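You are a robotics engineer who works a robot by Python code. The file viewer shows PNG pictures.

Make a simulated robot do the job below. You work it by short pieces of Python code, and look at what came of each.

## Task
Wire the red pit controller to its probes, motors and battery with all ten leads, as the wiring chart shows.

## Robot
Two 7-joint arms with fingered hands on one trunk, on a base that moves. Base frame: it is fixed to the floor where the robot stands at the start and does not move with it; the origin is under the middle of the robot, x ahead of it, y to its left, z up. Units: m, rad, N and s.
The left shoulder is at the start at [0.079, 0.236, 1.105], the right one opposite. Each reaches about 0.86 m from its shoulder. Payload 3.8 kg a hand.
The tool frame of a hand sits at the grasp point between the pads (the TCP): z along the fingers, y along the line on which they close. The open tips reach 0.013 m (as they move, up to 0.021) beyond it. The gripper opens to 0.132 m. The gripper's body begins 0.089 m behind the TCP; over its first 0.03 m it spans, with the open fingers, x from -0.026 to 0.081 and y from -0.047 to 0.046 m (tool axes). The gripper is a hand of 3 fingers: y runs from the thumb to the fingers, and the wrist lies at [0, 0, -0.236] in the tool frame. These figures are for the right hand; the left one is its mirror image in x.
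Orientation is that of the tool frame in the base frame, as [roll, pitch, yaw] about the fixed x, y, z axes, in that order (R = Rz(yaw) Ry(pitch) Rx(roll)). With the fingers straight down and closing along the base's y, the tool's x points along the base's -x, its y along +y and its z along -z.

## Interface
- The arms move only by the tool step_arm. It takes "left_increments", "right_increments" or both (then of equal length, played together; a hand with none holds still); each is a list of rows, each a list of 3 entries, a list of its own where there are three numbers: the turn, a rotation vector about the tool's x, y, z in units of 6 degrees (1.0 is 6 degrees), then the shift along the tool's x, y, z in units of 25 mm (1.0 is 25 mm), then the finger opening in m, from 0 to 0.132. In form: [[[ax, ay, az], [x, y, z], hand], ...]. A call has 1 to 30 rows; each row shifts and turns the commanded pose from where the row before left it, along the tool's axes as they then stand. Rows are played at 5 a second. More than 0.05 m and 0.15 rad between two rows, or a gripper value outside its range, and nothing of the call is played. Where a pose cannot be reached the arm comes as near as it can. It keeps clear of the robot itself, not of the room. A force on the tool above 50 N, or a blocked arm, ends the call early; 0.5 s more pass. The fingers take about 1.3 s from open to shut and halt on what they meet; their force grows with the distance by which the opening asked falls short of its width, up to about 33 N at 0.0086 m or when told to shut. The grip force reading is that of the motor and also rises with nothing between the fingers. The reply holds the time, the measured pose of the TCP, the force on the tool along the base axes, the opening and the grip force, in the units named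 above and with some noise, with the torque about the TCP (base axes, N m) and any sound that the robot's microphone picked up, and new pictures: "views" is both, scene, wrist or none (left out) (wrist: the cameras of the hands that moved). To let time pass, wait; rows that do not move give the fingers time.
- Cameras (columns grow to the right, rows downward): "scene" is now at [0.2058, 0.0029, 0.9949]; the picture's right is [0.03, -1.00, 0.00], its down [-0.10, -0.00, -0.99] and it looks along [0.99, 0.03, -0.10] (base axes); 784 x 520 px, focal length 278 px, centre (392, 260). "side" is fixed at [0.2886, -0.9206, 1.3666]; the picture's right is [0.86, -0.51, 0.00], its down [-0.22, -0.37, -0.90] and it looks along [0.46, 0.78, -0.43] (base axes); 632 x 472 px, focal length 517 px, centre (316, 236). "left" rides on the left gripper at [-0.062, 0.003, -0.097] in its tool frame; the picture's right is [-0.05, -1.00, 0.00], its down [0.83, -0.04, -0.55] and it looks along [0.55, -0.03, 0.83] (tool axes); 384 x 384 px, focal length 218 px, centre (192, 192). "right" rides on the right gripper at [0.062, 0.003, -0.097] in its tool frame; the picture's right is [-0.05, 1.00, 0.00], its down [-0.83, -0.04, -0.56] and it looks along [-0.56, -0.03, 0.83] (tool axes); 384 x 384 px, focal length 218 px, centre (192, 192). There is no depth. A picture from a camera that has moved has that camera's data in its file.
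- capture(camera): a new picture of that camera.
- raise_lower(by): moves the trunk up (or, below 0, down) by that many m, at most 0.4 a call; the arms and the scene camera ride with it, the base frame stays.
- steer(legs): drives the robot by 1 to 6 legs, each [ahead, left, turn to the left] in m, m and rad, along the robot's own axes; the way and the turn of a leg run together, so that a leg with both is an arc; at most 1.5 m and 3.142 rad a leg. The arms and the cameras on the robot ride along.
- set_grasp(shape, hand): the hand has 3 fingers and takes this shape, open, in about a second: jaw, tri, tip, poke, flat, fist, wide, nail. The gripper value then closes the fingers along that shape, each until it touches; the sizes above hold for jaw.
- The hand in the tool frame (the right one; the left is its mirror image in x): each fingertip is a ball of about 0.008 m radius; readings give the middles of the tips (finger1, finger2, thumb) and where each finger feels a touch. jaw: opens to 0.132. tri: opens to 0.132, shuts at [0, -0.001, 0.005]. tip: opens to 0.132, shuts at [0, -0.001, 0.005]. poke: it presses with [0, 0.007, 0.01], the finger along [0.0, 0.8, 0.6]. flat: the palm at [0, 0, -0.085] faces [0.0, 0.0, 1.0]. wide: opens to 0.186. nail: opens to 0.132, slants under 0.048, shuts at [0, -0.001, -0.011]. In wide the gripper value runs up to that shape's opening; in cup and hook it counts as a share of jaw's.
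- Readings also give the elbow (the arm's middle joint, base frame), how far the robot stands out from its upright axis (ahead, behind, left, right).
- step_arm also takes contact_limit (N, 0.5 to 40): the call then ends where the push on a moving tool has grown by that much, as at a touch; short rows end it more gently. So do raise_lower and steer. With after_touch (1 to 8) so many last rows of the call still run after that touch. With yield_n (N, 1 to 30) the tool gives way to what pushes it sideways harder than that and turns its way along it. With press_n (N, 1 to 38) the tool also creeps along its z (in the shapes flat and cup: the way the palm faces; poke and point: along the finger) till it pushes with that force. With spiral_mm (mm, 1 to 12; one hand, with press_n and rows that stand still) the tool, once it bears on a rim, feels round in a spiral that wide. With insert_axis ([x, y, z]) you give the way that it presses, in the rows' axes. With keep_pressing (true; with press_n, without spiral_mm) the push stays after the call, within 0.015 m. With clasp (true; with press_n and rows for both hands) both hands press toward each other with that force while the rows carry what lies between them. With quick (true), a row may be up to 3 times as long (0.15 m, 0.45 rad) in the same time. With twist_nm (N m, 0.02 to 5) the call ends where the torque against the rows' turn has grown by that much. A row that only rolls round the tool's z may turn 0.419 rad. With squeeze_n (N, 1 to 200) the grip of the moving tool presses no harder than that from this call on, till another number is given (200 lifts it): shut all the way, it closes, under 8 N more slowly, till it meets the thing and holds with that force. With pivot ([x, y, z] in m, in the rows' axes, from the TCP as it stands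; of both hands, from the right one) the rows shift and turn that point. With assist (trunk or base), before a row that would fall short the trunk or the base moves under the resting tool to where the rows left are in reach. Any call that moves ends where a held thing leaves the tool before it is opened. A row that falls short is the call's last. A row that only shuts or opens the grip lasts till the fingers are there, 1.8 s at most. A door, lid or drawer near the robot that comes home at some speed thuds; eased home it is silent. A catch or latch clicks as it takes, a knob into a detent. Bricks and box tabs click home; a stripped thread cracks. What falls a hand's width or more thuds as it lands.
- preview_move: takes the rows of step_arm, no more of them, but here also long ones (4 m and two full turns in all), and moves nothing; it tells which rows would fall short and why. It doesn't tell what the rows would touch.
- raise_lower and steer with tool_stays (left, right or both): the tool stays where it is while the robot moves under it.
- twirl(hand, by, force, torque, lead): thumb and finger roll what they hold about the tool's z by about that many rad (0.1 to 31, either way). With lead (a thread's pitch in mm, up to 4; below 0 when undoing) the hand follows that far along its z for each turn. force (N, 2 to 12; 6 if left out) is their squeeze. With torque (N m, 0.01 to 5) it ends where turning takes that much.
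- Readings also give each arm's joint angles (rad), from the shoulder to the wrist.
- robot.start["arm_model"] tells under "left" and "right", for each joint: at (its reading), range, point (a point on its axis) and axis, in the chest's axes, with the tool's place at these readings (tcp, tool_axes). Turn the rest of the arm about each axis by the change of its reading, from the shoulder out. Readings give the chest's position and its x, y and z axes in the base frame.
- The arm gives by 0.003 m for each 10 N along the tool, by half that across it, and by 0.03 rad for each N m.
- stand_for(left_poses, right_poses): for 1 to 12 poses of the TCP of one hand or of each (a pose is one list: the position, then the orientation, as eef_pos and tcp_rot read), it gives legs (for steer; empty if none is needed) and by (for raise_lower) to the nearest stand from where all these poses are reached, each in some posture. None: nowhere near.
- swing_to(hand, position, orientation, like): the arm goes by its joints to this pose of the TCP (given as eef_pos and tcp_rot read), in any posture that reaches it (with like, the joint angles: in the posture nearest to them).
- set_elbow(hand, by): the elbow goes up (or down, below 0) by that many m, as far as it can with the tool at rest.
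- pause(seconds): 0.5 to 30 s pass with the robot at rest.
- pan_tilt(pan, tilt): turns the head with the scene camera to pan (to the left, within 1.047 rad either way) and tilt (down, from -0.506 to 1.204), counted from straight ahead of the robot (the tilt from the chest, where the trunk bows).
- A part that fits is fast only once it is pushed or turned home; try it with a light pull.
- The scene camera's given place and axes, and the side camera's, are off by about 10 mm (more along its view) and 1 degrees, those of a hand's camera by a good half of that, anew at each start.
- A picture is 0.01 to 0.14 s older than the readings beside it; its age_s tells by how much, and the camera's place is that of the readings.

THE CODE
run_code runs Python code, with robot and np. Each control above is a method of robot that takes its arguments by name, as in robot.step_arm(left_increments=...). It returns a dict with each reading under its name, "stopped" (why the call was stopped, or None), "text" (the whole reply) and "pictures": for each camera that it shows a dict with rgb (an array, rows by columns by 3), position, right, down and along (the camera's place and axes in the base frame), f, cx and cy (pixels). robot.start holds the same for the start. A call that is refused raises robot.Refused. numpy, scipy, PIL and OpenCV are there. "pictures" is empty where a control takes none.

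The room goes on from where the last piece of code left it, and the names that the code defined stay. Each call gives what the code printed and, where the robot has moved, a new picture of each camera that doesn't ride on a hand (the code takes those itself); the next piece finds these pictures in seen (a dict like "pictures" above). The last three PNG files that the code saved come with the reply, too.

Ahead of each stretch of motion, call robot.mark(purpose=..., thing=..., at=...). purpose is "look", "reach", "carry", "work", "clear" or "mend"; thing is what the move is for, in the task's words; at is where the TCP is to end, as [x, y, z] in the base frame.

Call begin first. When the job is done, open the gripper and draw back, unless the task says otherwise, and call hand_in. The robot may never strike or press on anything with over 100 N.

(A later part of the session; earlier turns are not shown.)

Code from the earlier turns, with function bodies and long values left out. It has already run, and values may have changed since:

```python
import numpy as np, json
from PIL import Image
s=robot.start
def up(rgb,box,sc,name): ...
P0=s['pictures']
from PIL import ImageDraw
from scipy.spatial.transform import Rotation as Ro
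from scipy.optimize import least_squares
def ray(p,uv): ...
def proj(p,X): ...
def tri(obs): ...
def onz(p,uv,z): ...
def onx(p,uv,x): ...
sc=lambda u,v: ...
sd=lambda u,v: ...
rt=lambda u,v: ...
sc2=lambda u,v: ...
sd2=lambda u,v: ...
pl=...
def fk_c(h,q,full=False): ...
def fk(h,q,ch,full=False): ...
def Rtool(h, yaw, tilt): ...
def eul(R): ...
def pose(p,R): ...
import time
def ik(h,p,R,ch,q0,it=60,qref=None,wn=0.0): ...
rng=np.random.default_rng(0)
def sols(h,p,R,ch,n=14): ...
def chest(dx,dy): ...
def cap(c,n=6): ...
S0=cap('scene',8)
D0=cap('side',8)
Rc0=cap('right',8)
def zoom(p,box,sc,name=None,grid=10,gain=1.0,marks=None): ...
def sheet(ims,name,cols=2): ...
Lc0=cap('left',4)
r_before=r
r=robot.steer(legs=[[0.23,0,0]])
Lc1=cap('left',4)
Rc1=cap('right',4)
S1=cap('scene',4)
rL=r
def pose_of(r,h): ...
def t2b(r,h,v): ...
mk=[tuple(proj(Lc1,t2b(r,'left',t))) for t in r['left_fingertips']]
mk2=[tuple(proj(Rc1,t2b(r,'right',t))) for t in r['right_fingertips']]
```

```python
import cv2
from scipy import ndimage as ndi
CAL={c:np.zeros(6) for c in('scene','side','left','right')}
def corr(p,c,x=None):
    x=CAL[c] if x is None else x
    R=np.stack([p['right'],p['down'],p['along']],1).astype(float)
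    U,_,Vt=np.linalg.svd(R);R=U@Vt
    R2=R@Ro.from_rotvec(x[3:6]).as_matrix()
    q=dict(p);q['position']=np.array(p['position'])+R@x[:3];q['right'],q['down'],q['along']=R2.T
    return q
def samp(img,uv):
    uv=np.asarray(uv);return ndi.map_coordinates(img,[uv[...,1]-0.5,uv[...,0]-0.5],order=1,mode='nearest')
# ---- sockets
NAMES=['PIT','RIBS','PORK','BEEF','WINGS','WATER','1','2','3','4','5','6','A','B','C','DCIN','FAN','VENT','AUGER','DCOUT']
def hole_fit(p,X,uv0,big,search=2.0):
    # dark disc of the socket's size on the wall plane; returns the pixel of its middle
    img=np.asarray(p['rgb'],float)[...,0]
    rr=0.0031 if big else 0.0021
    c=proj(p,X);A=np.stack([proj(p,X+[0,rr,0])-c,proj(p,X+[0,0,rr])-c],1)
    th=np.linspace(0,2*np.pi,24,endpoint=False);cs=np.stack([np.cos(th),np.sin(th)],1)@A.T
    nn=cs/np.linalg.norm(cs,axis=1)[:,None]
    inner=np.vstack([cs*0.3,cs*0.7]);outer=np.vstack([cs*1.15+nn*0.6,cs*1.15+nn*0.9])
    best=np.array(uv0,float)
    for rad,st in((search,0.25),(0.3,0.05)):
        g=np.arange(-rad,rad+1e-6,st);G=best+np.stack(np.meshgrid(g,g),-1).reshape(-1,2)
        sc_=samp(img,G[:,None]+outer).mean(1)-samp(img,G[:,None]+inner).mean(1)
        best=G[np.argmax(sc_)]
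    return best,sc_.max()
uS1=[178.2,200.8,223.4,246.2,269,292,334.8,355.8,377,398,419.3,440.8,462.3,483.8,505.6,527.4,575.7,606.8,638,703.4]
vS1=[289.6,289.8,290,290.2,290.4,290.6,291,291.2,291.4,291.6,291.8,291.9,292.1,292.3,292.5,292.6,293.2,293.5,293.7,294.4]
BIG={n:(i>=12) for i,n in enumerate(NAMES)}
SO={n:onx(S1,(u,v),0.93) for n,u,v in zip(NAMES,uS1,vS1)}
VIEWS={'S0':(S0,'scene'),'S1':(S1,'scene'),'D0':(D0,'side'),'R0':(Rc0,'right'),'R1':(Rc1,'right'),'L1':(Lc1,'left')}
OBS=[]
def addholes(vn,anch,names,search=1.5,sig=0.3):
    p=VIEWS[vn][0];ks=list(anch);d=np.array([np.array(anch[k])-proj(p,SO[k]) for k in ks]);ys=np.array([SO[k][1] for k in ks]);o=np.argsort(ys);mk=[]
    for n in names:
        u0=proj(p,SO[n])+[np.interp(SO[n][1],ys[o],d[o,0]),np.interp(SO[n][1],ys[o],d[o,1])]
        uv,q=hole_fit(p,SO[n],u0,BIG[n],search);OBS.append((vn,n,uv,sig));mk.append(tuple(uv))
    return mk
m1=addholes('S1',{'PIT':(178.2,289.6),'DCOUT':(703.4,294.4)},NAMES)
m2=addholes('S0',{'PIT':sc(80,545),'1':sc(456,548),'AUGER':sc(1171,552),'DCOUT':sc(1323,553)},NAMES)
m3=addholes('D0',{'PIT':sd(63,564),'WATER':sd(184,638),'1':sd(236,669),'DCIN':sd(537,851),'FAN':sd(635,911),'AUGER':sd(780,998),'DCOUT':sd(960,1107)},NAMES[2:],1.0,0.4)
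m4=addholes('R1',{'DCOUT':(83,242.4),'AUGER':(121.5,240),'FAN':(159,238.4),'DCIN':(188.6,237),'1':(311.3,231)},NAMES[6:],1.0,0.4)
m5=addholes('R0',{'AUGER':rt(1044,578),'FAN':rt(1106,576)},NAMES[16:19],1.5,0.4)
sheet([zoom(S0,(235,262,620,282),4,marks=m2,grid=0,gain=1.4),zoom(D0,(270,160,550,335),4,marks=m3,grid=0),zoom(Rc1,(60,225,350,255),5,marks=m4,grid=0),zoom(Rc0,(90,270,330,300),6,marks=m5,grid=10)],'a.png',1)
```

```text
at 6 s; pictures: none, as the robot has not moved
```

View /workdir/runs/start0/a.png

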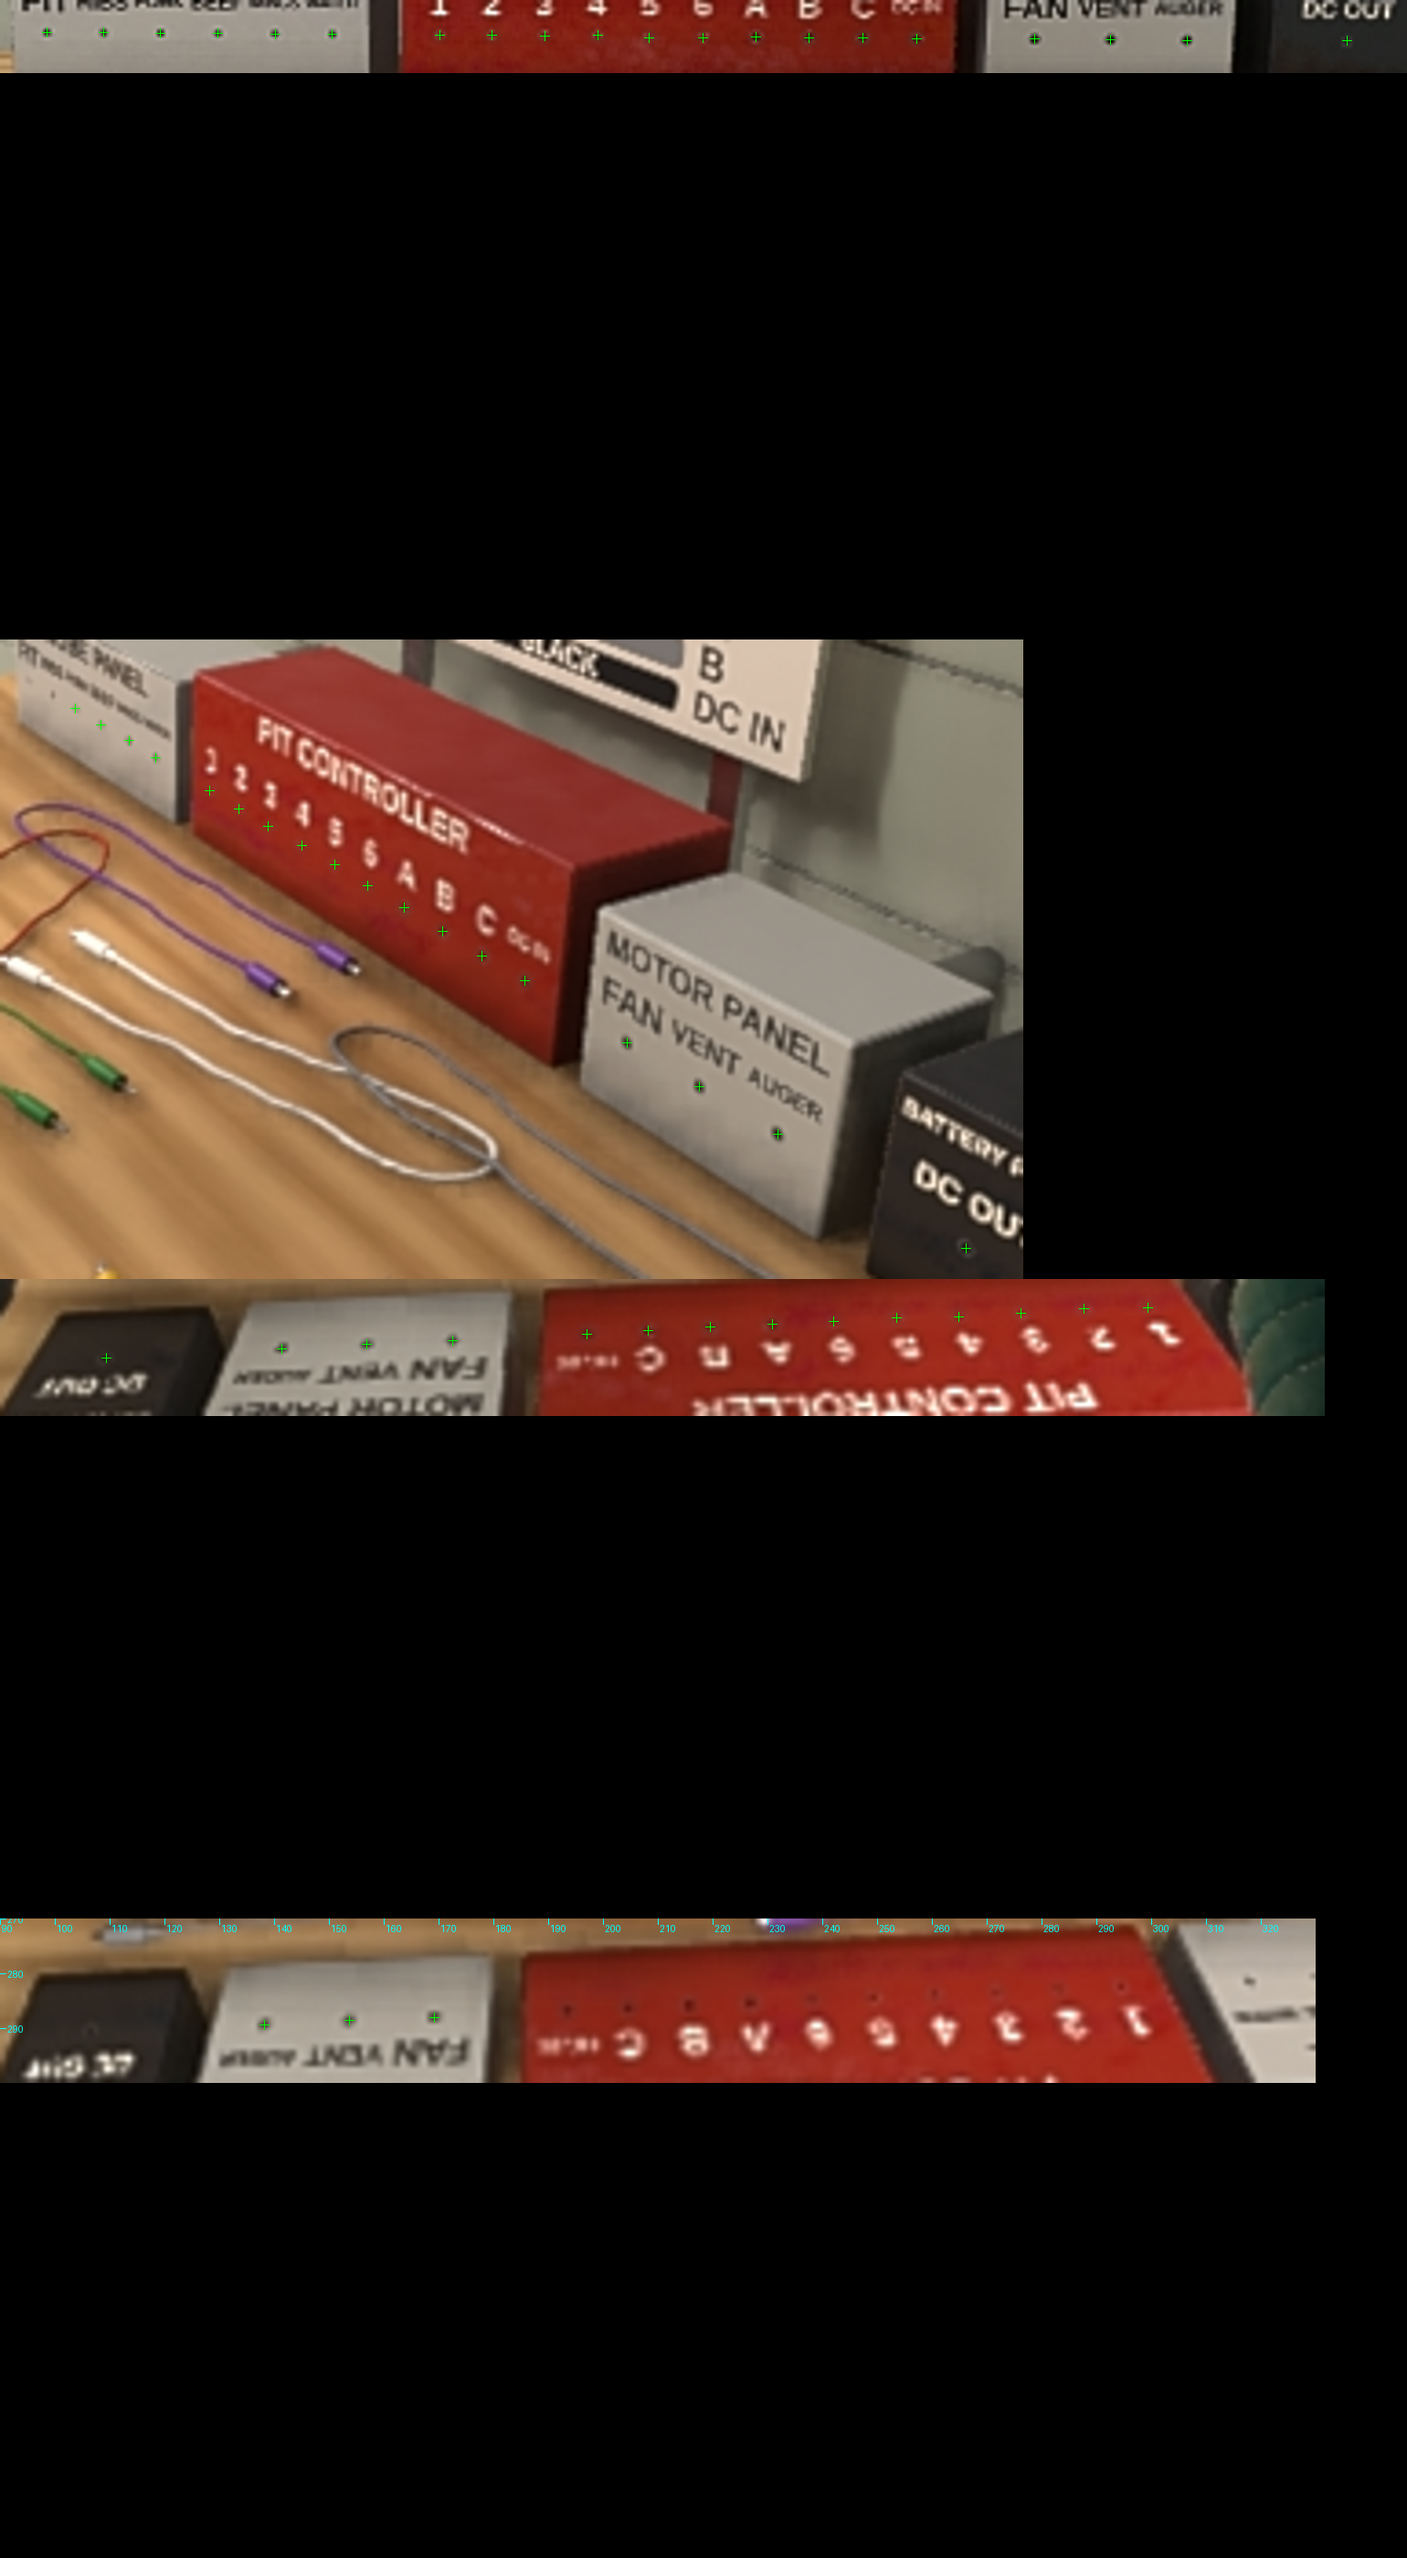

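```python
from scipy.optimize import minimize
def sheet(ims,name,W=1500):
    x=y=h=0;pos=[];w=0
    for i in ims:
        if x and x+i.width>W: x=0;y+=h+2;h=0
        pos.append((x,y));x+=i.width+2;h=max(h,i.height);w=max(w,x)
    S=Image.new('RGB',(w,y+h))
    for i,q in zip(ims,pos):S.paste(i,q)
    S.save(name)
addholes('R0',{'AUGER':rt(1044,578),'FAN':rt(1106,576),'DCIN':(193.5,286.6),'1':(294.6,282.4),'WATER':(318,281.3)},NAMES[5:16],1.0,0.4)
DIM={'j':dict(rb=0.0057,L=0.026,lp=0.015,rp=0.00175,ls=0.010,r1=0.0042,r2=0.0028),'b':dict(rb=0.0065,L=0.026,lp=0.0095,rp=0.00275,ls=0.010,r1=0.0048,r2=0.0030)}
KIND={c:'j' for c in('red','yellow','blue','green','orange','white')};KIND.update({c:'b' for c in('purple','pink','grey','black')})
def unit(v): return v/np.linalg.norm(v,axis=-1,keepdims=True)
def lab(p):
    if 'lab' not in p:
        im=(np.asarray(p['rgb'],float)/255).astype('float32');L=cv2.cvtColor(im,cv2.COLOR_RGB2Lab);L[...,0]*=0.6
        p['lab']=L
    return p['lab']
def outline(p,F,a,D):
    # F: middle of the body's front face; a: axis toward the pin. returns points, outward normals, weights
    C=p['position'];w=C-F;ax=w@a;e2=w-ax*a;dp=np.linalg.norm(e2);e2=e2/dp;e1=np.cross(a,e2)
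    pts=[];nrm=[];wt=[]
    def side(s0,r0,s1,r1,n,wgt):
        t=np.linspace(0.08,0.92,n);ss=s0+(s1-s0)*t;rr=r0+(r1-r0)*t
        for sg in(1,-1):
            g=rr/dp;ax_=F+ss[:,None]*a;P=proj(p,ax_+rr[:,None]*(sg*np.sqrt(1-g*g)[:,None]*e1+g[:,None]*e2))
            tg=unit(P[-1]-P[0]);nn=np.array([-tg[1],tg[0]]);nn=nn*np.sign(nn@(P[0]-proj(p,ax_[0])))
            pts.append(P);nrm.append(np.tile(nn,(n,1)));wt.append(np.full(n,wgt))
    def arc(s,r,out,angs,wgt):
        sg=-1 if (ax-s)*out>0 else 1
        f=lambda th:proj(p,F+s*a+r*(np.sin(th)[:,None]*e1+sg*np.cos(th)[:,None]*e2))
        th=np.radians(angs);P=f(th);tg=unit(f(th+0.01)-P);nn=np.stack([-tg[:,1],tg[:,0]],1)
        od=proj(p,F+(s+out*0.002)*a)-proj(p,F+s*a);nn*=np.sign(nn@od)[:,None]
        pts.append(P);nrm.append(nn);wt.append(np.full(len(P),wgt))
    side(-D['L'],D['rb'],0,D['rb'],14,1.0)
    arc(0,D['rb'],1,[-70,-58,-46,-35,35,46,58,70] if D['rp']>0.002 else [-70,-55,-40,-27,27,40,55,70],1.5)
    arc(-D['L'],D['rb'],-1,[-75,-65,-55,55,65,75],1.0)
    side(-D['L']-D['ls'],D['r2'],-D['L']-0.003,D['r1']-0.3*(D['r1']-D['r2']),5,0.7)
    side(D['lp']*0.45,D['rp'],D['lp'],D['rp'],6,0.8)
    arc(D['lp']-(0.0007 if D['rp']<0.002 else 0),D['rp'],1,[-35,-12,12,35],1.0)
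    return np.vstack(pts),np.vstack(nrm),np.concatenate(wt)
def edgescore(p,P,N,W,d=0.7,mask=None):
    L=lab(p);A=np.vstack([P+d*N,P-d*N]);v=np.stack([samp(L[...,k],A) for k in range(3)],1);n=len(P)
    g=np.linalg.norm(v[:n]-v[n:],axis=1)
    if mask is not None: W=W*samp(mask,P)
    return (W*g/(1+g/60)).sum()
def dirv(yaw,pit=0): return np.array([np.cos(yaw)*np.cos(pit),np.sin(yaw)*np.cos(pit),np.sin(pit)])
def fit_table(p,col,M,yaw,z=None,rad=0.006,dyaw=0.3,mask=None,n=500):
    # M: middle of the body. fits x,y,yaw at height z
    D=DIM[KIND[col]];z=M[2] if z is None else z;lab(p)
    def f(x,d):
        a=dirv(x[2]);return -edgescore(p,*outline(p,np.array([x[0],x[1],z])+a*D['L']/2,a,D),d,mask)
    x0=np.array([M[0],M[1],yaw]);px=np.linalg.norm(np.array(M)-p['position'])/p['f']
    C=[x0]+[x0+rng.uniform(-1,1,3)*[rad,rad,dyaw] for i in range(n)]
    dd=max(0.9,min(2.0,0.0015/px))
    v=[f(c,dd) for c in C];best=None
    for i in np.argsort(v)[:4]:
        x=C[i]
        for d in(dd,0.7):
            o=minimize(f,x,args=(d,),method='Nelder-Mead',options=dict(initial_simplex=np.vstack([x,x+np.diag([px,px,0.05])]),xatol=2e-5,fatol=0.2));x=o.x
        if best is None or o.fun<best.fun:best=o
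    return np.array([best.x[0],best.x[1],z]),best.x[2],-best.fun
def show(p,plugs,sc=6,pad=14,marks=None,gain=1.0,grid=10,box=None):
    allP=[outline(p,F,a,DIM[KIND[col]])[0] for col,F,a in plugs];Q=np.vstack(allP+([np.array([m[:2] for m in marks])] if marks else []))
    if box is None: box=(int(Q[:,0].min()-pad),int(Q[:,1].min()-pad),int(Q[:,0].max()+pad),int(Q[:,1].max()+pad))
    if sc<0: sc=-sc/max(box[2]-box[0],box[3]-box[1])
    im=zoom(p,box,sc,None,grid,gain,marks);d=ImageDraw.Draw(im)
    for P in allP:
        for q in P:
            x=(q[0]-box[0])*sc;y=(q[1]-box[1])*sc;d.rectangle([x-0.6,y-0.6,x+0.6,y+0.6],fill=(0,255,255))
    return im
PLUG={}
ini={'pink1':((0.5036,0.4305),115),'pink2':((0.547,0.407),115),'blue1':((0.6434,0.4375),55),'blue2':((0.6905,0.41),55),'black1':((0.789,0.426),50),'black2':((0.8325,0.39),50),
'red1':((0.5687,0.0467),-152),'red2':((0.604,-0.0094),-152),'green1':((0.658,-0.151),-75),'green2':((0.710,-0.1335),-75),'white1':((0.727,0),100),'white2':((0.779,0.0114),100),
'purple1':((0.8457,-0.082),-90),'purple2':((0.9005,-0.081),-90),'grey1':((0.824,-0.476),-105),'grey2':((0.879,-0.492),-105),'orange1':((0.709,-0.385),50),'orange2':((0.747,-0.4226),50),'yellow1':((0.5607,-0.306),80),'yellow2':((0.613,-0.315),80)}
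for k,(xy,yw) in ini.items(): PLUG[k]=[np.array([xy[0],xy[1],0.846]),np.radians(yw)]
keys=dict(zip(['pink1','pink2','blue1','blue2','black1','black2','red1','red2','green1','green2','white1','white2','purple1','purple2','grey1','grey2','orange1','orange2','yellow1','yellow2'],pl.values()))
clicks={'D0':{k:sd2(*v[1]) for k,v in keys.items()},'S0':{k:sc2(*keys[k][0]) for k in('pink1','pink2','yellow1','yellow2','orange1','green1','green2','red1','red2','white1','white2')},
'L1':{'red1':(261.5,179),'red2':(313.3,157),'white1':(356,23)},
'R1':{'red1':(310.5,84),'red2':(278.8,102),'green1':(212,134.5),'green2':(219,155),'white1':(275,159),'white2':(276,178),'purple1':(237,201.7),'purple2':(237,217),'grey1':(91,205.5),'grey2':(91,221),'orange1':(114.5,163.5),'orange2':(103,178),'yellow1':(134,92.5),'yellow2':(134,120)},
'S1':{'green1':(596,419),'green2':(541,383),'white1':(402,370),'white2':(393,349),'purple1':(456,330),'purple2':(449,318),'red2':(421,483),'grey1':(750,338),'grey2':(716,324)}}
ims=[];t0=time.time();YW={}
for vn,cl in clicks.items():
    p=VIEWS[vn][0]
    for k,uv in cl.items():
        M=onz(p,uv,0.846);M,yw,q=fit_table(p,k[:-1],M,PLUG[k][1],rad=0.003,dyaw=0.2,n=80)
        OBS.append((vn,k,proj(p,M),0.5));YW.setdefault(k,{})[vn]=round(np.degrees(yw))
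        if vn in('L1','S1') or k[-1]=='1' and vn=='D0': ims.append(show(p,[(k[:-1],M+dirv(yw)*0.013,dirv(yw))],-180,5,grid=0))
print(YW,time.time()-t0);sheet(ims,'a.png')
```

```text
{'pink1': {'D0': 95, 'S0': 94}, 'pink2': {'D0': 102, 'S0': 105}, 'blue1': {'D0': 66}, 'blue2': {'D0': 60}, 'black1': {'D0': 48}, 'black2': {'D0': 47}, 'red1': {'D0': -144, 'S0': -151, 'L1': -148, 'R1': -148}, 'red2': {'D0': -164, 'S0': -169, 'L1': -167, 'R1': -168, 'S1': -169}, 'green1': {'D0': -80, 'S0': -80, 'R1': -81, 'S1': -80}, 'green2': {'D0': -83, 'S0': -82, 'R1': -82, 'S1': -83}, 'white1': {'D0': 103, 'S0': 108, 'L1': 104, 'R1': 104, 'S1': 106}, 'white2': {'D0': 96, 'S0': 124, 'R1': 100, 'S1': 102}, 'purple1': {'D0': -88, 'R1': -89, 'S1': -85}, 'purple2': {'D0': -88, 'R1': -85, 'S1': -76}, 'grey1': {'D0': -93, 'R1': -93, 'S1': -92}, 'grey2': {'D0': -88, 'R1': -87, 'S1': -86}, 'orange1': {'D0': 46, 'S0': 37, 'R1': 47}, 'orange2': {'D0': 44, 'R1': 45}, 'yellow1': {'D0': 80, 'S0': 81, 'R1': 79}, 'yellow2': {'D0': 77, 'S0': 82, 'R1': 76}} 139.4359576702118
at 6 s; pictures: a.png
```

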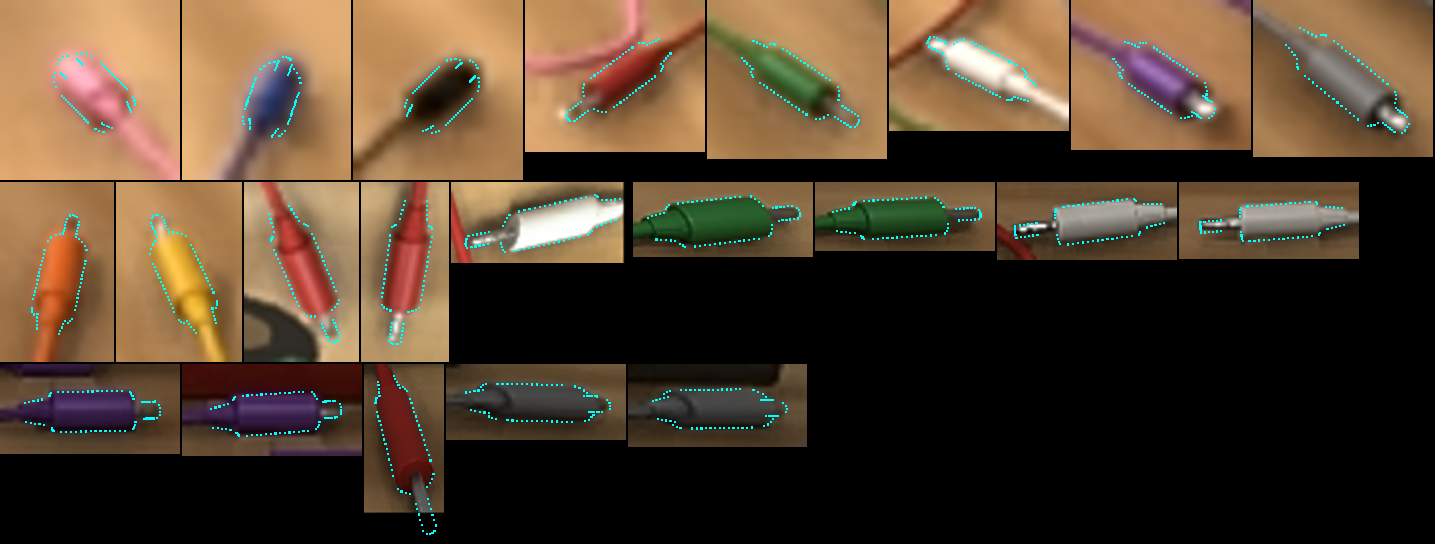

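```python
for k in 'jb': DIM[k].update(r1=DIM[k]['rb']*0.70,r2=0.0024)
def ball_fit(p,X,uv0,a0,a1,rad=0.008):
    # outline of the fingertip ball between picture angles a0..a1 (deg); returns pixel of its middle and radius
    d0=np.linalg.norm(X-p['position']);th=np.radians(np.linspace(a0,a1,40));lab(p)
    def pts(x):
        o,d=ray(p,x[:2]);e1=unit(p['right']-d*(d@p['right']));e2=np.cross(d,e1);g=x[2]/1000/d0
        f=lambda gg:proj(p,o+d*np.sqrt(1-gg*gg)+gg*(np.cos(th)[:,None]*e1+np.sin(th)[:,None]*e2))
        P=f(g);return P,unit(f(g*1.05)-P)
    A=lab(p)[...,1]
    def f(x):
        P,N=pts(x);g=samp(A,P+0.8*N)-samp(A,P-0.8*N);return -np.minimum(g,40).sum()+3*(x[2]-rad*1000)**2
    C=[np.array([uv0[0]+i,uv0[1]+j,rad*1000]) for i in np.arange(-4,4.1,1) for j in np.arange(-4,4.1,1)]
    x=C[np.argmin([f(c) for c in C])]
    x=minimize(f,x,method='Nelder-Mead',options=dict(initial_simplex=np.vstack([x,x+np.diag([.5,.5,.3])]),xatol=0.01)).x
    return x[:2],x[2],pts(x)[0]
FOBS=[];ims=[]
L00=dict(P0['left']);VIEWS['L00']=(L00,'left');VIEWS['L0']=(Lc0,'left')
def addballs(vn,r,h,spec):
    p=VIEWS[vn][0]
    for i,(uv0,a0,a1) in spec.items():
        X=t2b(r,h,r[h+'_fingertips'][i]);uv,rr,P=ball_fit(p,X,uv0,a0,a1);FOBS.append((vn,X,uv));print(vn,i,uv.round(2),round(rr,2),(proj(p,X)-uv).round(1))
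        box=(int(uv[0]-22),int(uv[1]-22),int(uv[0]+22),int(uv[1]+22));im=zoom(p,box,4,grid=0);d=ImageDraw.Draw(im)
        for q in P:d.point([(q[0]-box[0])*4,(q[1]-box[1])*4],fill=(255,0,255))
        ims.append(im)
addballs('L1',rL,'left',{0:((137,163),-100,60),1:((139,199),-60,50),2:((219,185),150,280)})
addballs('L0',r_before,'left',{0:((137,163),-100,60),1:((139,199),-60,50),2:((219,185),150,280)})
addballs('L00',s,'left',{0:((39,159),-130,20),1:((52,196),-120,20),2:((309,188),170,290)})
addballs('R1',rL,'right',{0:((344,153),150,290),1:((331,194),150,280),2:((52,189),-120,20)})
addballs('R0',r_before,'right',{0:((344,153),150,290),1:((331,194),150,280),2:((52,189),-120,20)})
sheet(ims,'a.png')
CN=['scene','side','left','right'];GROUP=[NAMES[:6],NAMES[6:16],NAMES[16:19],NAMES[19:]]
EXTRA=[]
def bundle(verbose=True):
    global ZT
    pk=sorted({o[1] for o in OBS if o[1] not in NAMES})
    x0=np.concatenate([CAL[c] for c in CN]+[SO[n] for n in NAMES]+[PTS[k] for k in pk]+[[ZT]])
    idx={n:i for i,n in enumerate(NAMES+pk)}
    byv={}
    for o in OBS: byv.setdefault(o[0],[]).append(o)
    def res(x,split=False):
        X=x[24:-1].reshape(-1,3);zt=x[-1];out={};ps={vn:corr(p,c,x[6*CN.index(c):6*CN.index(c)+6]) for vn,(p,c) in VIEWS.items()}
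        for vn,os_ in byv.items():
            out[vn]=((proj(ps[vn],X[[idx[o[1]] for o in os_]])-np.array([o[2] for o in os_]))/np.array([[o[3]] for o in os_])).ravel()
        out['tips']=np.concatenate([(proj(ps[vn],Xf)-uv)/1.0 for vn,Xf,uv in FOBS])
        out['prior']=x[:24]/np.r_[[.01,.01,.015],[.017]*3,[.01,.01,.015],[.017]*3,[.006,.006,.009],[.01]*3,[.006,.006,.009],[.01]*3]
        st=[(X[:20,2]-X[:20,2].mean())/0.0002]
        for g in GROUP[:3]:
            G=X[[idx[n] for n in g]];t=np.arange(len(g));Am=np.stack([t*0+1,t],1)
            st.append(((G[:,:2]-Am@np.linalg.lstsq(Am,G[:,:2],rcond=None)[0])/0.0001).ravel())
        st.append(np.array([(X[idx[k],2]-zt-DIM[KIND[k.rstrip('0123456789_')]]['rb'])/0.0005 for k in pk]))
        st.append(np.array([f(X,idx,zt) for f in EXTRA]))
        out['struct']=np.concatenate(st)
        return out if split else np.concatenate(list(out.values()))
    o=least_squares(res,x0,loss='soft_l1',x_scale=0.001,max_nfev=40);x=o.x
    for i,c in enumerate(CN):CAL[c]=x[6*i:6*i+6]
    X=x[24:-1].reshape(-1,3);ZT=x[-1]
    for n in NAMES:SO[n]=X[idx[n]]
    for k in pk:PTS[k]=X[idx[k]]
    if verbose:
        sd_=np.sqrt(np.diag(np.linalg.inv(o.jac.T@o.jac)))
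        print({k:round(float(np.sqrt((v**2).mean())),2) for k,v in res(x,True).items()})
        for i,c in enumerate(CN):print(c,(CAL[c]*1000).round(1),'+-',(sd_[6*i:6*i+6]*1000).round(1))
        print('table',round(ZT,4),'+-',sd_[-1].round(4))
        for n in('PIT','WATER','1','DCIN','FAN','AUGER','DCOUT'):print(n,SO[n],(sd_[24+3*idx[n]:27+3*idx[n]]*1000).round(1))
PTS={k:v[0].copy() for k,v in PLUG.items()};ZT=0.84
t0=time.time();bundle();print(time.time()-t0)
for k in PTS:print(k,PTS[k])
```

```text
L1 0 [137.38 164.69] 6.99 [11.9 -3.3]
L1 1 [140.38 199.63] 7.18 [10.8 -0.2]
L1 2 [221.53 187.26] 8.75 [14.7 -0.4]
L0 0 [139.13 164.37] 7.21 [15.  -4.9]
L0 1 [141.96 199.56] 7.37 [12.3 -2.9]
L0 2 [220.07 186.92] 8.69 [16.7 -2.9]
L00 0 [ 40.07 158.85] 6.8 [11.5 -2.9]
L00 1 [ 52.68 195.55] 7.22 [12.  -2.8]
L00 2 [308.68 189.83] 8.3 [19.7 -3.2]
R1 0 [346.01 154.46] 7.86 [-12.3   0.6]
R1 1 [331.26 194.92] 7.68 [-12.2   0.9]
R1 2 [ 49.31 192.3 ] 9.13 [ 8.5 -2.7]
R0 0 [346.32 154.45] 7.84 [-10.6   3.7]
R0 1 [331.9  194.44] 7.68 [-11.    4.5]
R0 2 [ 49.19 192.37] 9.09 [8. 1.]
{'S1': 0.32, 'S0': 0.56, 'D0': 0.49, 'R1': 0.71, 'R0': 0.72, 'L1': 0.74, 'tips': 1.55, 'prior': 0.59, 'struct': 0.18}
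scene [-9.3 -0.8 23.8 -3.9 -2.8 -3.6] +- [1.1 1.3 0.9 0.9 0.9 0.6]
side [-3.2 -7.3  5.3  2.1  1.9 -4.5] +- [2.4 2.3 2.6 1.9 2.1 1.5]
left [ 7.1 -1.2 -4.2 -0.5  8.   5.1] +- [1.1 0.8 0.7 5.7 6.9 4.1]
right [-1.3 -0.3  8.3 -3.1  3.2  6.7] +- [0.4 0.4 0.4 1.9 2.1 1.3]
table 0.8434 +- 0.0014
PIT [0.935  0.4082 0.8877] [1.9 1.8 1.4]
WATER [0.9352 0.2035 0.8877] [1.6 1.3 1.4]
1 [0.9354 0.1279 0.8877] [1.2 1.1 1.4]
DCIN [ 0.9369 -0.2049  0.8877] [1.1 1.1 1.4]
FAN [ 0.9375 -0.2867  0.8877] [1.2 1.2 1.4]
AUGER [ 0.9378 -0.3908  0.8877] [1.2 1.3 1.4]
DCOUT [ 0.9384 -0.4992  0.8877] [1.2 1.5 1.4]
12.062100887298584
pink1 [0.5043 0.4095 0.8499]
pink2 [0.5455 0.3894 0.8497]
blue1 [0.6414 0.423  0.8491]
blue2 [0.6887 0.4011 0.8491]
black1 [0.7877 0.4184 0.8499]
black2 [0.8299 0.3838 0.8499]
red1 [0.5748 0.0559 0.849 ]
red2 [0.6083 0.0011 0.8488]
green1 [ 0.6659 -0.1354  0.849 ]
green2 [ 0.7163 -0.119   0.8491]
white1 [0.7328 0.0105 0.8493]
white2 [0.7865 0.0224 0.8491]
purple1 [ 0.8526 -0.0693  0.85  ]
purple2 [ 0.9063 -0.0664  0.8501]
grey1 [ 0.8407 -0.4574  0.85  ]
grey2 [ 0.8932 -0.4734  0.8502]
orange1 [ 0.7206 -0.3683  0.8488]
orange2 [ 0.7587 -0.4069  0.8489]
yellow1 [ 0.5715 -0.2893  0.8493]
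yellow2 [ 0.624  -0.2991  0.8493]
at 6 s; pictures: a.png
```

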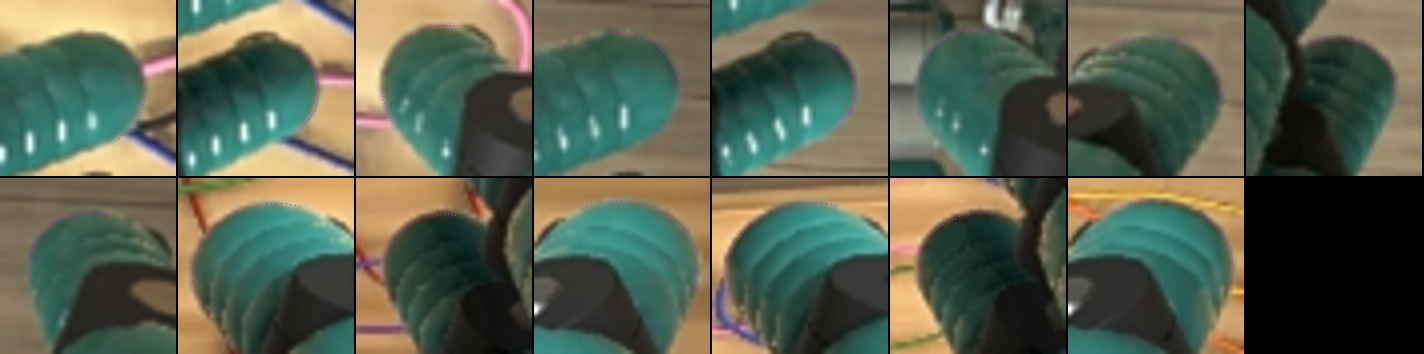

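```python
c=robot.capture(camera='right');print(c['text']);print([k for k in c])
for cam,old in(('right',Rc1),('left',Lc1),('scene',S1)):
    for i in range(2):
        p=robot.capture(camera=cam)['pictures'][cam];print(cam,p['position']-old['position'],p['along']-old['along'],p['age_s'])
NOM={}
for h in('left','right'):
    p,R=pose_of(s,h);q=P0[h];Rc=np.stack([q['right'],q['down'],q['along']],1)
    NOM[h]=(R.T@(q['position']-p),R.T@Rc);print(NOM[h])
def tool_of(pic,h):
    Rc=np.stack([pic['right'],pic['down'],pic['along']],1);U,_,Vt=np.linalg.svd(Rc@NOM[h][1].T);R=U@Vt
    return pic['position']-R@NOM[h][0],R
print(tool_of(Lc1,'left')[0],rL['left_eef_pos'],tool_of(Rc1,'right')[0],rL['right_eef_pos'])
print(tool_of(Lc0,'left')[0],r_before['left_eef_pos'],tool_of(Rc0,'right')[0],r_before['right_eef_pos'])
```

```text
taken
['stopped', 'text', 'taken', 'pictures']
right [0. 0. 0.] [0. 0. 0.] 0.052
right [0. 0. 0.] [0. 0. 0.] 0.052
left [0. 0. 0.] [0. 0. 0.] 0.049
left [0. 0. 0.] [0. 0. 0.] 0.049
scene [0. 0. 0.] [0. 0. 0.] 0.053
scene [0. 0. 0.] [0. 0. 0.] 0.053
(array([-0.0622,  0.0045, -0.0987]), array([[-0.0496,  0.8301,  0.5554],
       [-0.9988, -0.0409, -0.0283],
       [-0.0007, -0.5562,  0.8311]]))
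(array([ 0.0635,  0.0033, -0.0965]), array([[-0.0527, -0.8298, -0.5555],
       [ 0.9986, -0.0436, -0.0296],
       [ 0.0004, -0.5563,  0.831 ]]))
[0.6423 0.1548 0.9854] [0.6417, 0.1559, 0.9872] [ 0.5585 -0.1771  1.228 ] [0.5575, -0.1774, 1.226]
[0.4113 0.1544 0.9879] [0.4113, 0.1544, 0.9879] [ 0.3264 -0.1785  1.2262] [0.3264, -0.1786, 1.2262]
at 6 s; pictures: none, as the robot has not moved
```

```python
for h,sg in(('left',-1),('right',1)):
    Rn=np.array([[-0.051,-0.830*sg,-0.5555*sg],[0.9987*sg,-0.042,-0.029],[0,-0.556,0.831]]);U,_,Vt=np.linalg.svd(Rn)
    NOM[h]=(np.array([0.0625*sg,0.0035,-0.0973]),U@Vt)
def handpic(pic,h,p,R):
    q=dict(pic);q['rep']=np.array(pic['position']);q['position']=p+R@NOM[h][0];q['right'],q['down'],q['along']=(R@NOM[h][1]).T;q['tool']=(p.copy(),R.copy());q['hand']=h;return q
for vn,rr in(('L00',s),('L0',r_before),('L1',rL),('R0',r_before),('R1',rL)):
    p,h=VIEWS[vn];VIEWS[vn]=(handpic(p,h,*pose_of(rr,h)),h)
FOBS=[o for o in FOBS if o[0]!='L0']
def bundle(verbose=True):
    global ZT
    pk=sorted({o[1] for o in OBS if o[1] not in NAMES});vns=[v for v in VIEWS if any(o[0]==v for o in OBS)];nv=len(vns)
    x0=np.concatenate([CAL[c] for c in CN]+[SO[n] for n in NAMES]+[PTS[k] for k in pk]+[[ZT]]+[VOFF.get(v,np.zeros(6)) for v in vns]);nX=24+3*(20+len(pk))
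    idx={n:i for i,n in enumerate(NAMES+pk)};byv={}
    for o in OBS: byv.setdefault(o[0],[]).append(o)
    byv={v:([idx[o[1]] for o in a],np.array([o[2] for o in a]),np.array([[o[3]] for o in a])) for v,a in byv.items()}
    vs=np.array([[.0005]*3+[.001]*3 if VIEWS[v][1] in('left','right') else [.001]*3+[.0015]*3 for v in vns]).ravel()
    rbs=np.array([DIM[KIND[k.rstrip('0123456789_')]]['rb'] for k in pk]);cache={}
    def cam(vn,xx):
        key=xx.tobytes();c=cache.get(vn)
        if c is None or c[0]!=key: p,cn=VIEWS[vn];c=cache[vn]=(key,corr({k:p[k] for k in('position','right','down','along','f','cx','cy')},cn,xx))
        return c[1]
    def res(x,split=False):
        X=x[24:nX].reshape(-1,3);zt=x[nX];vo=x[nX+1:].reshape(-1,6);out={};cal={c:x[6*i:6*i+6] for i,c in enumerate(CN)}
        for i,vn in enumerate(vns):
            ii,uv,sg=byv[vn];out[vn]=((proj(cam(vn,cal[VIEWS[vn][1]]+vo[i]),X[ii])-uv)/sg).ravel()
        tc={h:corr(dict(position=NOM[h][0],right=NOM[h][1][:,0],down=NOM[h][1][:,1],along=NOM[h][1][:,2],f=218.4,cx=192,cy=192),h,cal[h]) for h in('left','right')}
        out['tips']=np.concatenate([(proj(tc[VIEWS[vn][1]],VIEWS[vn][0]['tool'][1].T@(Xf-VIEWS[vn][0]['tool'][0]))-uv)/1.0 for vn,Xf,uv in FOBS])
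        out['prior']=np.r_[x[:24]/np.r_[[.01,.01,.015],[.017]*3,[.01,.01,.015],[.017]*3,[.006,.006,.009],[.01]*3,[.006,.006,.009],[.01]*3],vo.ravel()/vs]
        st=[(X[:20,2]-X[:20,2].mean())/0.0002]
        for g in GROUP[:3]:
            G=X[[idx[n] for n in g]];st.append((np.diff(G[:,:2],2,axis=0)/0.00005).ravel())
        st.append((X[20:,2]-zt-rbs)/0.0005);st.append(np.array([f(X,idx,zt) for f in EXTRA]))
        out['struct']=np.concatenate(st)
        return out if split else np.concatenate(list(out.values()))
    o=least_squares(res,x0,loss='soft_l1',x_scale=0.001,max_nfev=20);x=o.x
    for i,c in enumerate(CN):CAL[c]=x[6*i:6*i+6]
    X=x[24:nX].reshape(-1,3);ZT=x[nX]
    for i,v in enumerate(vns):VOFF[v]=x[nX+1+6*i:nX+7+6*i]
    for n in NAMES:SO[n]=X[idx[n]]
    for k in pk:PTS[k]=X[idx[k]]
    if verbose:
        sd_=np.sqrt(np.diag(np.linalg.inv(o.jac.T@o.jac)))
        print({k:round(float(np.sqrt((v**2).mean())),2) for k,v in res(x,True).items()})
        for i,c in enumerate(CN):print(c,(CAL[c]*1000).round(1),'+-',(sd_[6*i:6*i+6]*1000).round(1))
        print('table',round(ZT,4),'+-',sd_[nX].round(4))
        for n in('PIT','WATER','1','DCIN','FAN','AUGER','DCOUT'):print(n,SO[n],(sd_[24+3*idx[n]:27+3*idx[n]]*1000).round(1))
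VOFF={};bundle()
yaws=dict(pink1=95,pink2=104,blue1=64,blue2=60,black1=48,black2=47,red1=-148,red2=-168,green1=-80,green2=-82,white1=105,white2=101,purple1=-88,purple2=-86,grey1=-93,grey2=-87,orange1=47,orange2=45,yellow1=80,yellow2=77)
for k in PLUG:PLUG[k]=[PTS[k].copy(),np.radians(yaws[k])]
LAST=rL
def rows_from(poses,widths):
    rows=[]
    for (p0,R0),(p1,R1),w in zip(poses[:-1],poses[1:],widths):
        rows.append([[float(v) for v in Ro.from_matrix(R0.T@R1).as_rotvec()/np.radians(6)],[float(v) for v in R0.T@(p1-p0)/0.025],float(w)])
    return rows
def hyaw(h,R):
    f=R[:,0]*(1 if h=='left' else -1);return np.arctan2(f[1],f[0])
def path(h,p0,R0,pts,R1,dyaw=None,vmax=0.04,wmax=0.13,rot=(0.0,1.0),n=None):
    # smooth curve (corners rounded) through pts, eased in and out; the turn runs over the share rot of the way; dyaw picks the way round
    P=np.array([p0]+list(pts),float)
    for it in range(4):
        if len(P)>2:
            Q=[P[0]]
            for i in range(len(P)-1):
                if i>0:Q.append(0.75*P[i]+0.25*P[i+1])
                if i<len(P)-2:Q.append(0.25*P[i]+0.75*P[i+1])
            P=np.array(Q+[P[-1]])
    sl=np.r_[0,np.cumsum(np.linalg.norm(np.diff(P,axis=0),axis=1))]+np.arange(len(P))*1e-9
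    dy=(hyaw(h,R1)-hyaw(h,R0)+np.pi)%(2*np.pi)-np.pi
    if dyaw is not None: dy+=2*np.pi*np.round((dyaw-dy)/(2*np.pi))
    Z=lambda a:Ro.from_rotvec([0,0,a]).as_matrix();rest=Ro.from_matrix((Z(dy)@R0).T@R1).as_rotvec()
    u=np.linspace(0,1,401);g=np.clip((u-rot[0])/(rot[1]-rot[0]),0,1);g=0.5*g+0.5*g*g*(3-2*g)
    ang=np.hypot(dy,np.linalg.norm(rest))
    cost=np.r_[0,np.cumsum(np.maximum(sl[-1]/400/vmax,np.diff(g)*ang/wmax))]+u*1e-9;T=cost[-1]
    N=n or int(np.ceil(T+min(2.0,T*0.8+0.3)));e=min(N-T,N/2) if N>T else 0.0
    t=np.linspace(0,N,N*20+1);v=np.minimum(1,np.minimum(t+1e-6,N-t+1e-6)/max(e,1e-6));c=np.r_[0,np.cumsum((v[1:]+v[:-1])/2)];c=c[::20]/c[-1]*T
    uu=np.interp(c,cost,u);gg=np.interp(uu,u,g)
    return [(np.array([np.interp(a*sl[-1],sl,P[:,k]) for k in range(3)]),Z(dy*b)@R0@Ro.from_rotvec(rest*b).as_matrix()) for a,b in zip(uu,gg)]
def prev(h,poses,w=0.03):
    rows=rows_from(poses,[w]*len(poses));return robot.preview_move(**{h+'_increments':rows})['text']
TILT=np.radians(5)
for k,h in(('red1','left'),('red2','left')):
  for dx in(0,-0.06):
    M,yw=PLUG[k];p0,R0=pose_of(LAST,h)
    ps=path(h,p0,R0,[M+[dx,0,0.06],M+[dx,0,0.008]],Rtool(h,yw,TILT));print(k,dx,len(ps),prev(h,ps))
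```

```text
{'S0': 0.55, 'S1': 0.24, 'D0': 0.39, 'R0': 0.27, 'R1': 0.38, 'L1': 0.29, 'tips': 1.04, 'prior': 0.35, 'struct': 0.17}
scene [-8.   1.5 20.5 -6.2 -4.6 -3.6] +- [1.5 1.9 1.6 2.6 3.4 1.3]
side [-2.3 -4.   1.7  1.6  0.2 -3.9] +- [3.5 2.7 3.7 2.4 3.6 2.8]
left [ 7.1 -0.8 -4.9 -1.4  3.2  1.4] +- [1.  1.  0.6 7.2 6.5 3.9]
right [-1.1  0.1  7.6  3.7  1.7  6.8] +- [0.5 0.5 0.4 2.9 2.5 2.7]
table 0.8399 +- 0.0017
PIT [0.9325 0.4094 0.8839] [3.  2.5 1.8]
WATER [0.9338 0.2043 0.8839] [2.4 1.8 1.8]
1 [0.9341 0.1281 0.8839] [2.1 1.6 1.8]
DCIN [ 0.936  -0.206   0.8839] [2.  1.5 1.8]
FAN [ 0.9367 -0.288   0.8839] [2.1 1.7 1.8]
AUGER [ 0.9371 -0.3925  0.8839] [2.3 1.9 1.8]
DCOUT [ 0.9379 -0.5014  0.8839] [2.5 2.2 1.7]
red1 0 8 every row is in reach
left fingertips at the last pose, as now bent (base frame): [[0.57, 0.081, 0.848], [0.549, 0.069, 0.85], [0.584, 0.035, 0.85]]
red1 -0.06 9 every row is in reach
left fingertips at the last pose, as now bent (base frame): [[0.51, 0.081, 0.848], [0.489, 0.069, 0.85], [0.524, 0.035, 0.85]]
red2 0 9 every row is in reach
left fingertips at the last pose, as now bent (base frame): [[0.612, 0.025, 0.848], [0.589, 0.02, 0.85], [0.61, -0.023, 0.85]]
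red2 -0.06 10 every row is in reach
left fingertips at the last pose, as now bent (base frame): [[0.552, 0.025, 0.848], [0.529, 0.02, 0.85], [0.55, -0.023, 0.85]]
at 6 s; pictures: scene, side
```

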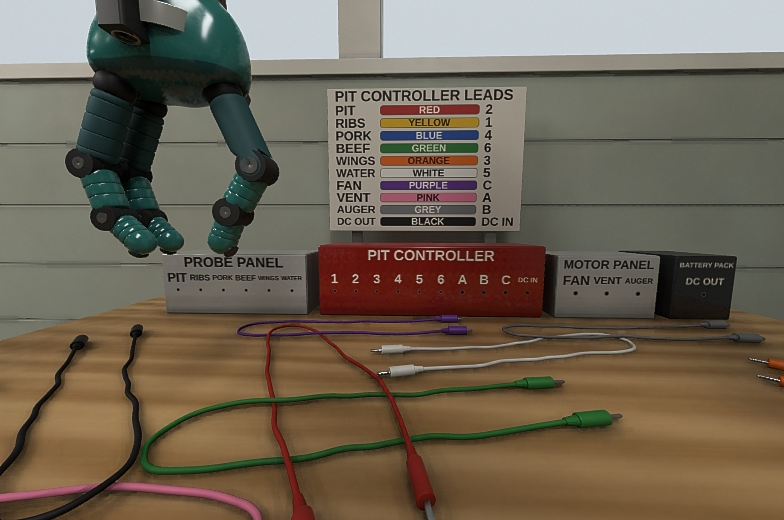

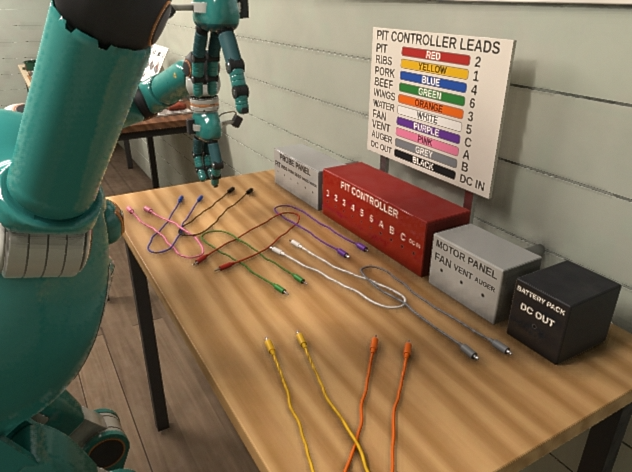

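```python
L1c=corr(VIEWS['L1'][0],'left');print('edge',onz(L1c,(200,232),0.84),onz(L1c,(370,239),0.84))
Dc=corr(D0,'side')
for uv in((107,262),(104,300),(96,340),(85,370)):
    o,d=ray(Dc,uv);print(uv,o+d*(0-o[1])/d[1])
ZT=0.840;TILT=np.radians(4);SG=0.0214
CMD={h:pose_of(LAST,h) for h in('left','right')};WID={'left':0.03,'right':0.132}
def brief(r,h):
    out=f"t {r['time_s']} {h} p {r[h+'_eef_pos']} rot {r[h+'_tcp_rot']} F {r.get(h+'_mean force',r[h+'_wrist_force'])} w {r[h+'_width']} g {r[h+'_gripper_force']} q {r[h+'_joint angles']} elb {r[h+'_elbow']} stop {r['stopped']}"
    known=('time_s','left_','right_','trunk travel','robot x','stands out','chest ','head pan','left joints allow','right joints allow')
    ex=[l for l in r['text'].split('\n') if not l.startswith(known) or 'touch' in l.split(':')[0]]
    print(out,*ex,sep='\n   ')
def run(h,poses,w=None,quiet=False,**kw):
    # poses[0] is the commanded pose as it stands
    global LAST
    n=len(poses)-1;w=WID[h] if w is None else w;ws=list(w) if np.ndim(w) else [w]*n
    rows=rows_from(poses,ws)
    for i in range(0,n,30):
        r=robot.step_arm(**{h+'_increments':rows[i:i+30]},**kw);LAST=r
        if r['stopped']:break
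    WID[h]=ws[-1];pm,Rm=pose_of(r,h)
    if r['stopped'] or 'press_n' in kw or 'yield_n' in kw or np.linalg.norm(pm-poses[-1][0])>0.006: CMD[h]=(pm,Rm)
    else: CMD[h]=poses[-1]
    if not quiet: brief(r,h);print('   off aim mm',((pm-poses[-1][0])*1000).round(1),'mrad',(Ro.from_matrix(Rm@poses[-1][1].T).as_rotvec()*1000).round(0))
    return r
def go(h,pts,R1=None,w=None,kw={},quiet=False,**pk):
    p0,R0=CMD[h];return run(h,path(h,p0,R0,pts,R0 if R1 is None else R1,**pk),w,quiet,**kw)
def look(h,n=3): return handpic(cap(h,n),h,*pose_of(LAST,h))
def steer(legs,**kw):
    global LAST
    LAST=robot.steer(legs=legs,**kw)
    for h in CMD:CMD[h]=pose_of(LAST,h)
    print('base',LAST['robot x, y, heading'],'chest',LAST['chest position'],LAST['chest axes'][0],LAST['stopped'])
def grasp_pose(h,col,M,yw,up=0.0):
    a=dirv(yw);p=M+a*(DIM[KIND[col]]['L']/2-SG);p[2]=ZT+0.0138+up;return p,Rtool(h,yw,TILT)
h='left';p,R=grasp_pose(h,'red',*PLUG['red1'],up=0.025)
robot.mark(purpose="reach",thing="red lead's first plug",at=list(p))
steer([[0.055,0,0]])
go(h,[p+[0.02,0.01,0.05],p],R)
V=look(h);Vc=corr(V,h);VIEWS['L2']=(V,h)
M,yw,q=fit_table(Vc,'red',*PLUG['red1'],z=ZT+0.0057,n=150);print(M,np.degrees(yw),q,PLUG['red1'])
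sheet([zoom(V,(0,0,384,384),1.6,grid=50),show(Vc,[('red',M+dirv(yw)*0.013,dirv(yw))],-610,20)],'a.png')
```

```text
edge [0.4683 0.1264 0.84  ] [ 0.4665 -0.1467  0.84  ]
(107, 262) [0.3799 0.     0.9169]
(104, 300) [0.3621 0.     0.8404]
(96, 340) [0.334  0.     0.7585]
(85, 370) [0.3035 0.     0.6982]
base [0.2865, -0.0005, -0.0] chest [0.3176, -0.0002, 1.1014] [0.915, 0.0003, -0.4034] None
t 9.2 left p [0.5794, 0.0588, 0.8775] rot [-3.139, -0.073, -2.582] F [0.2, -0.1, 0.0] w 0.0287 g 0.1 q [1.754, 0.857, -1.131, 2.389, -1.517, 1.609, 0.901] elb [0.6654, 0.3582, 1.0858] stop None
   off aim mm [ 0.  -1.3 -1.3] mrad [-4.  1.  1.]
[0.5719 0.0552 0.8457] -148.6344637292059 724.0014102879003 [array([0.5723, 0.0556, 0.8456]), np.float64(-2.5830872929516078)]
at 9 s; pictures: scene, side, a.png
```

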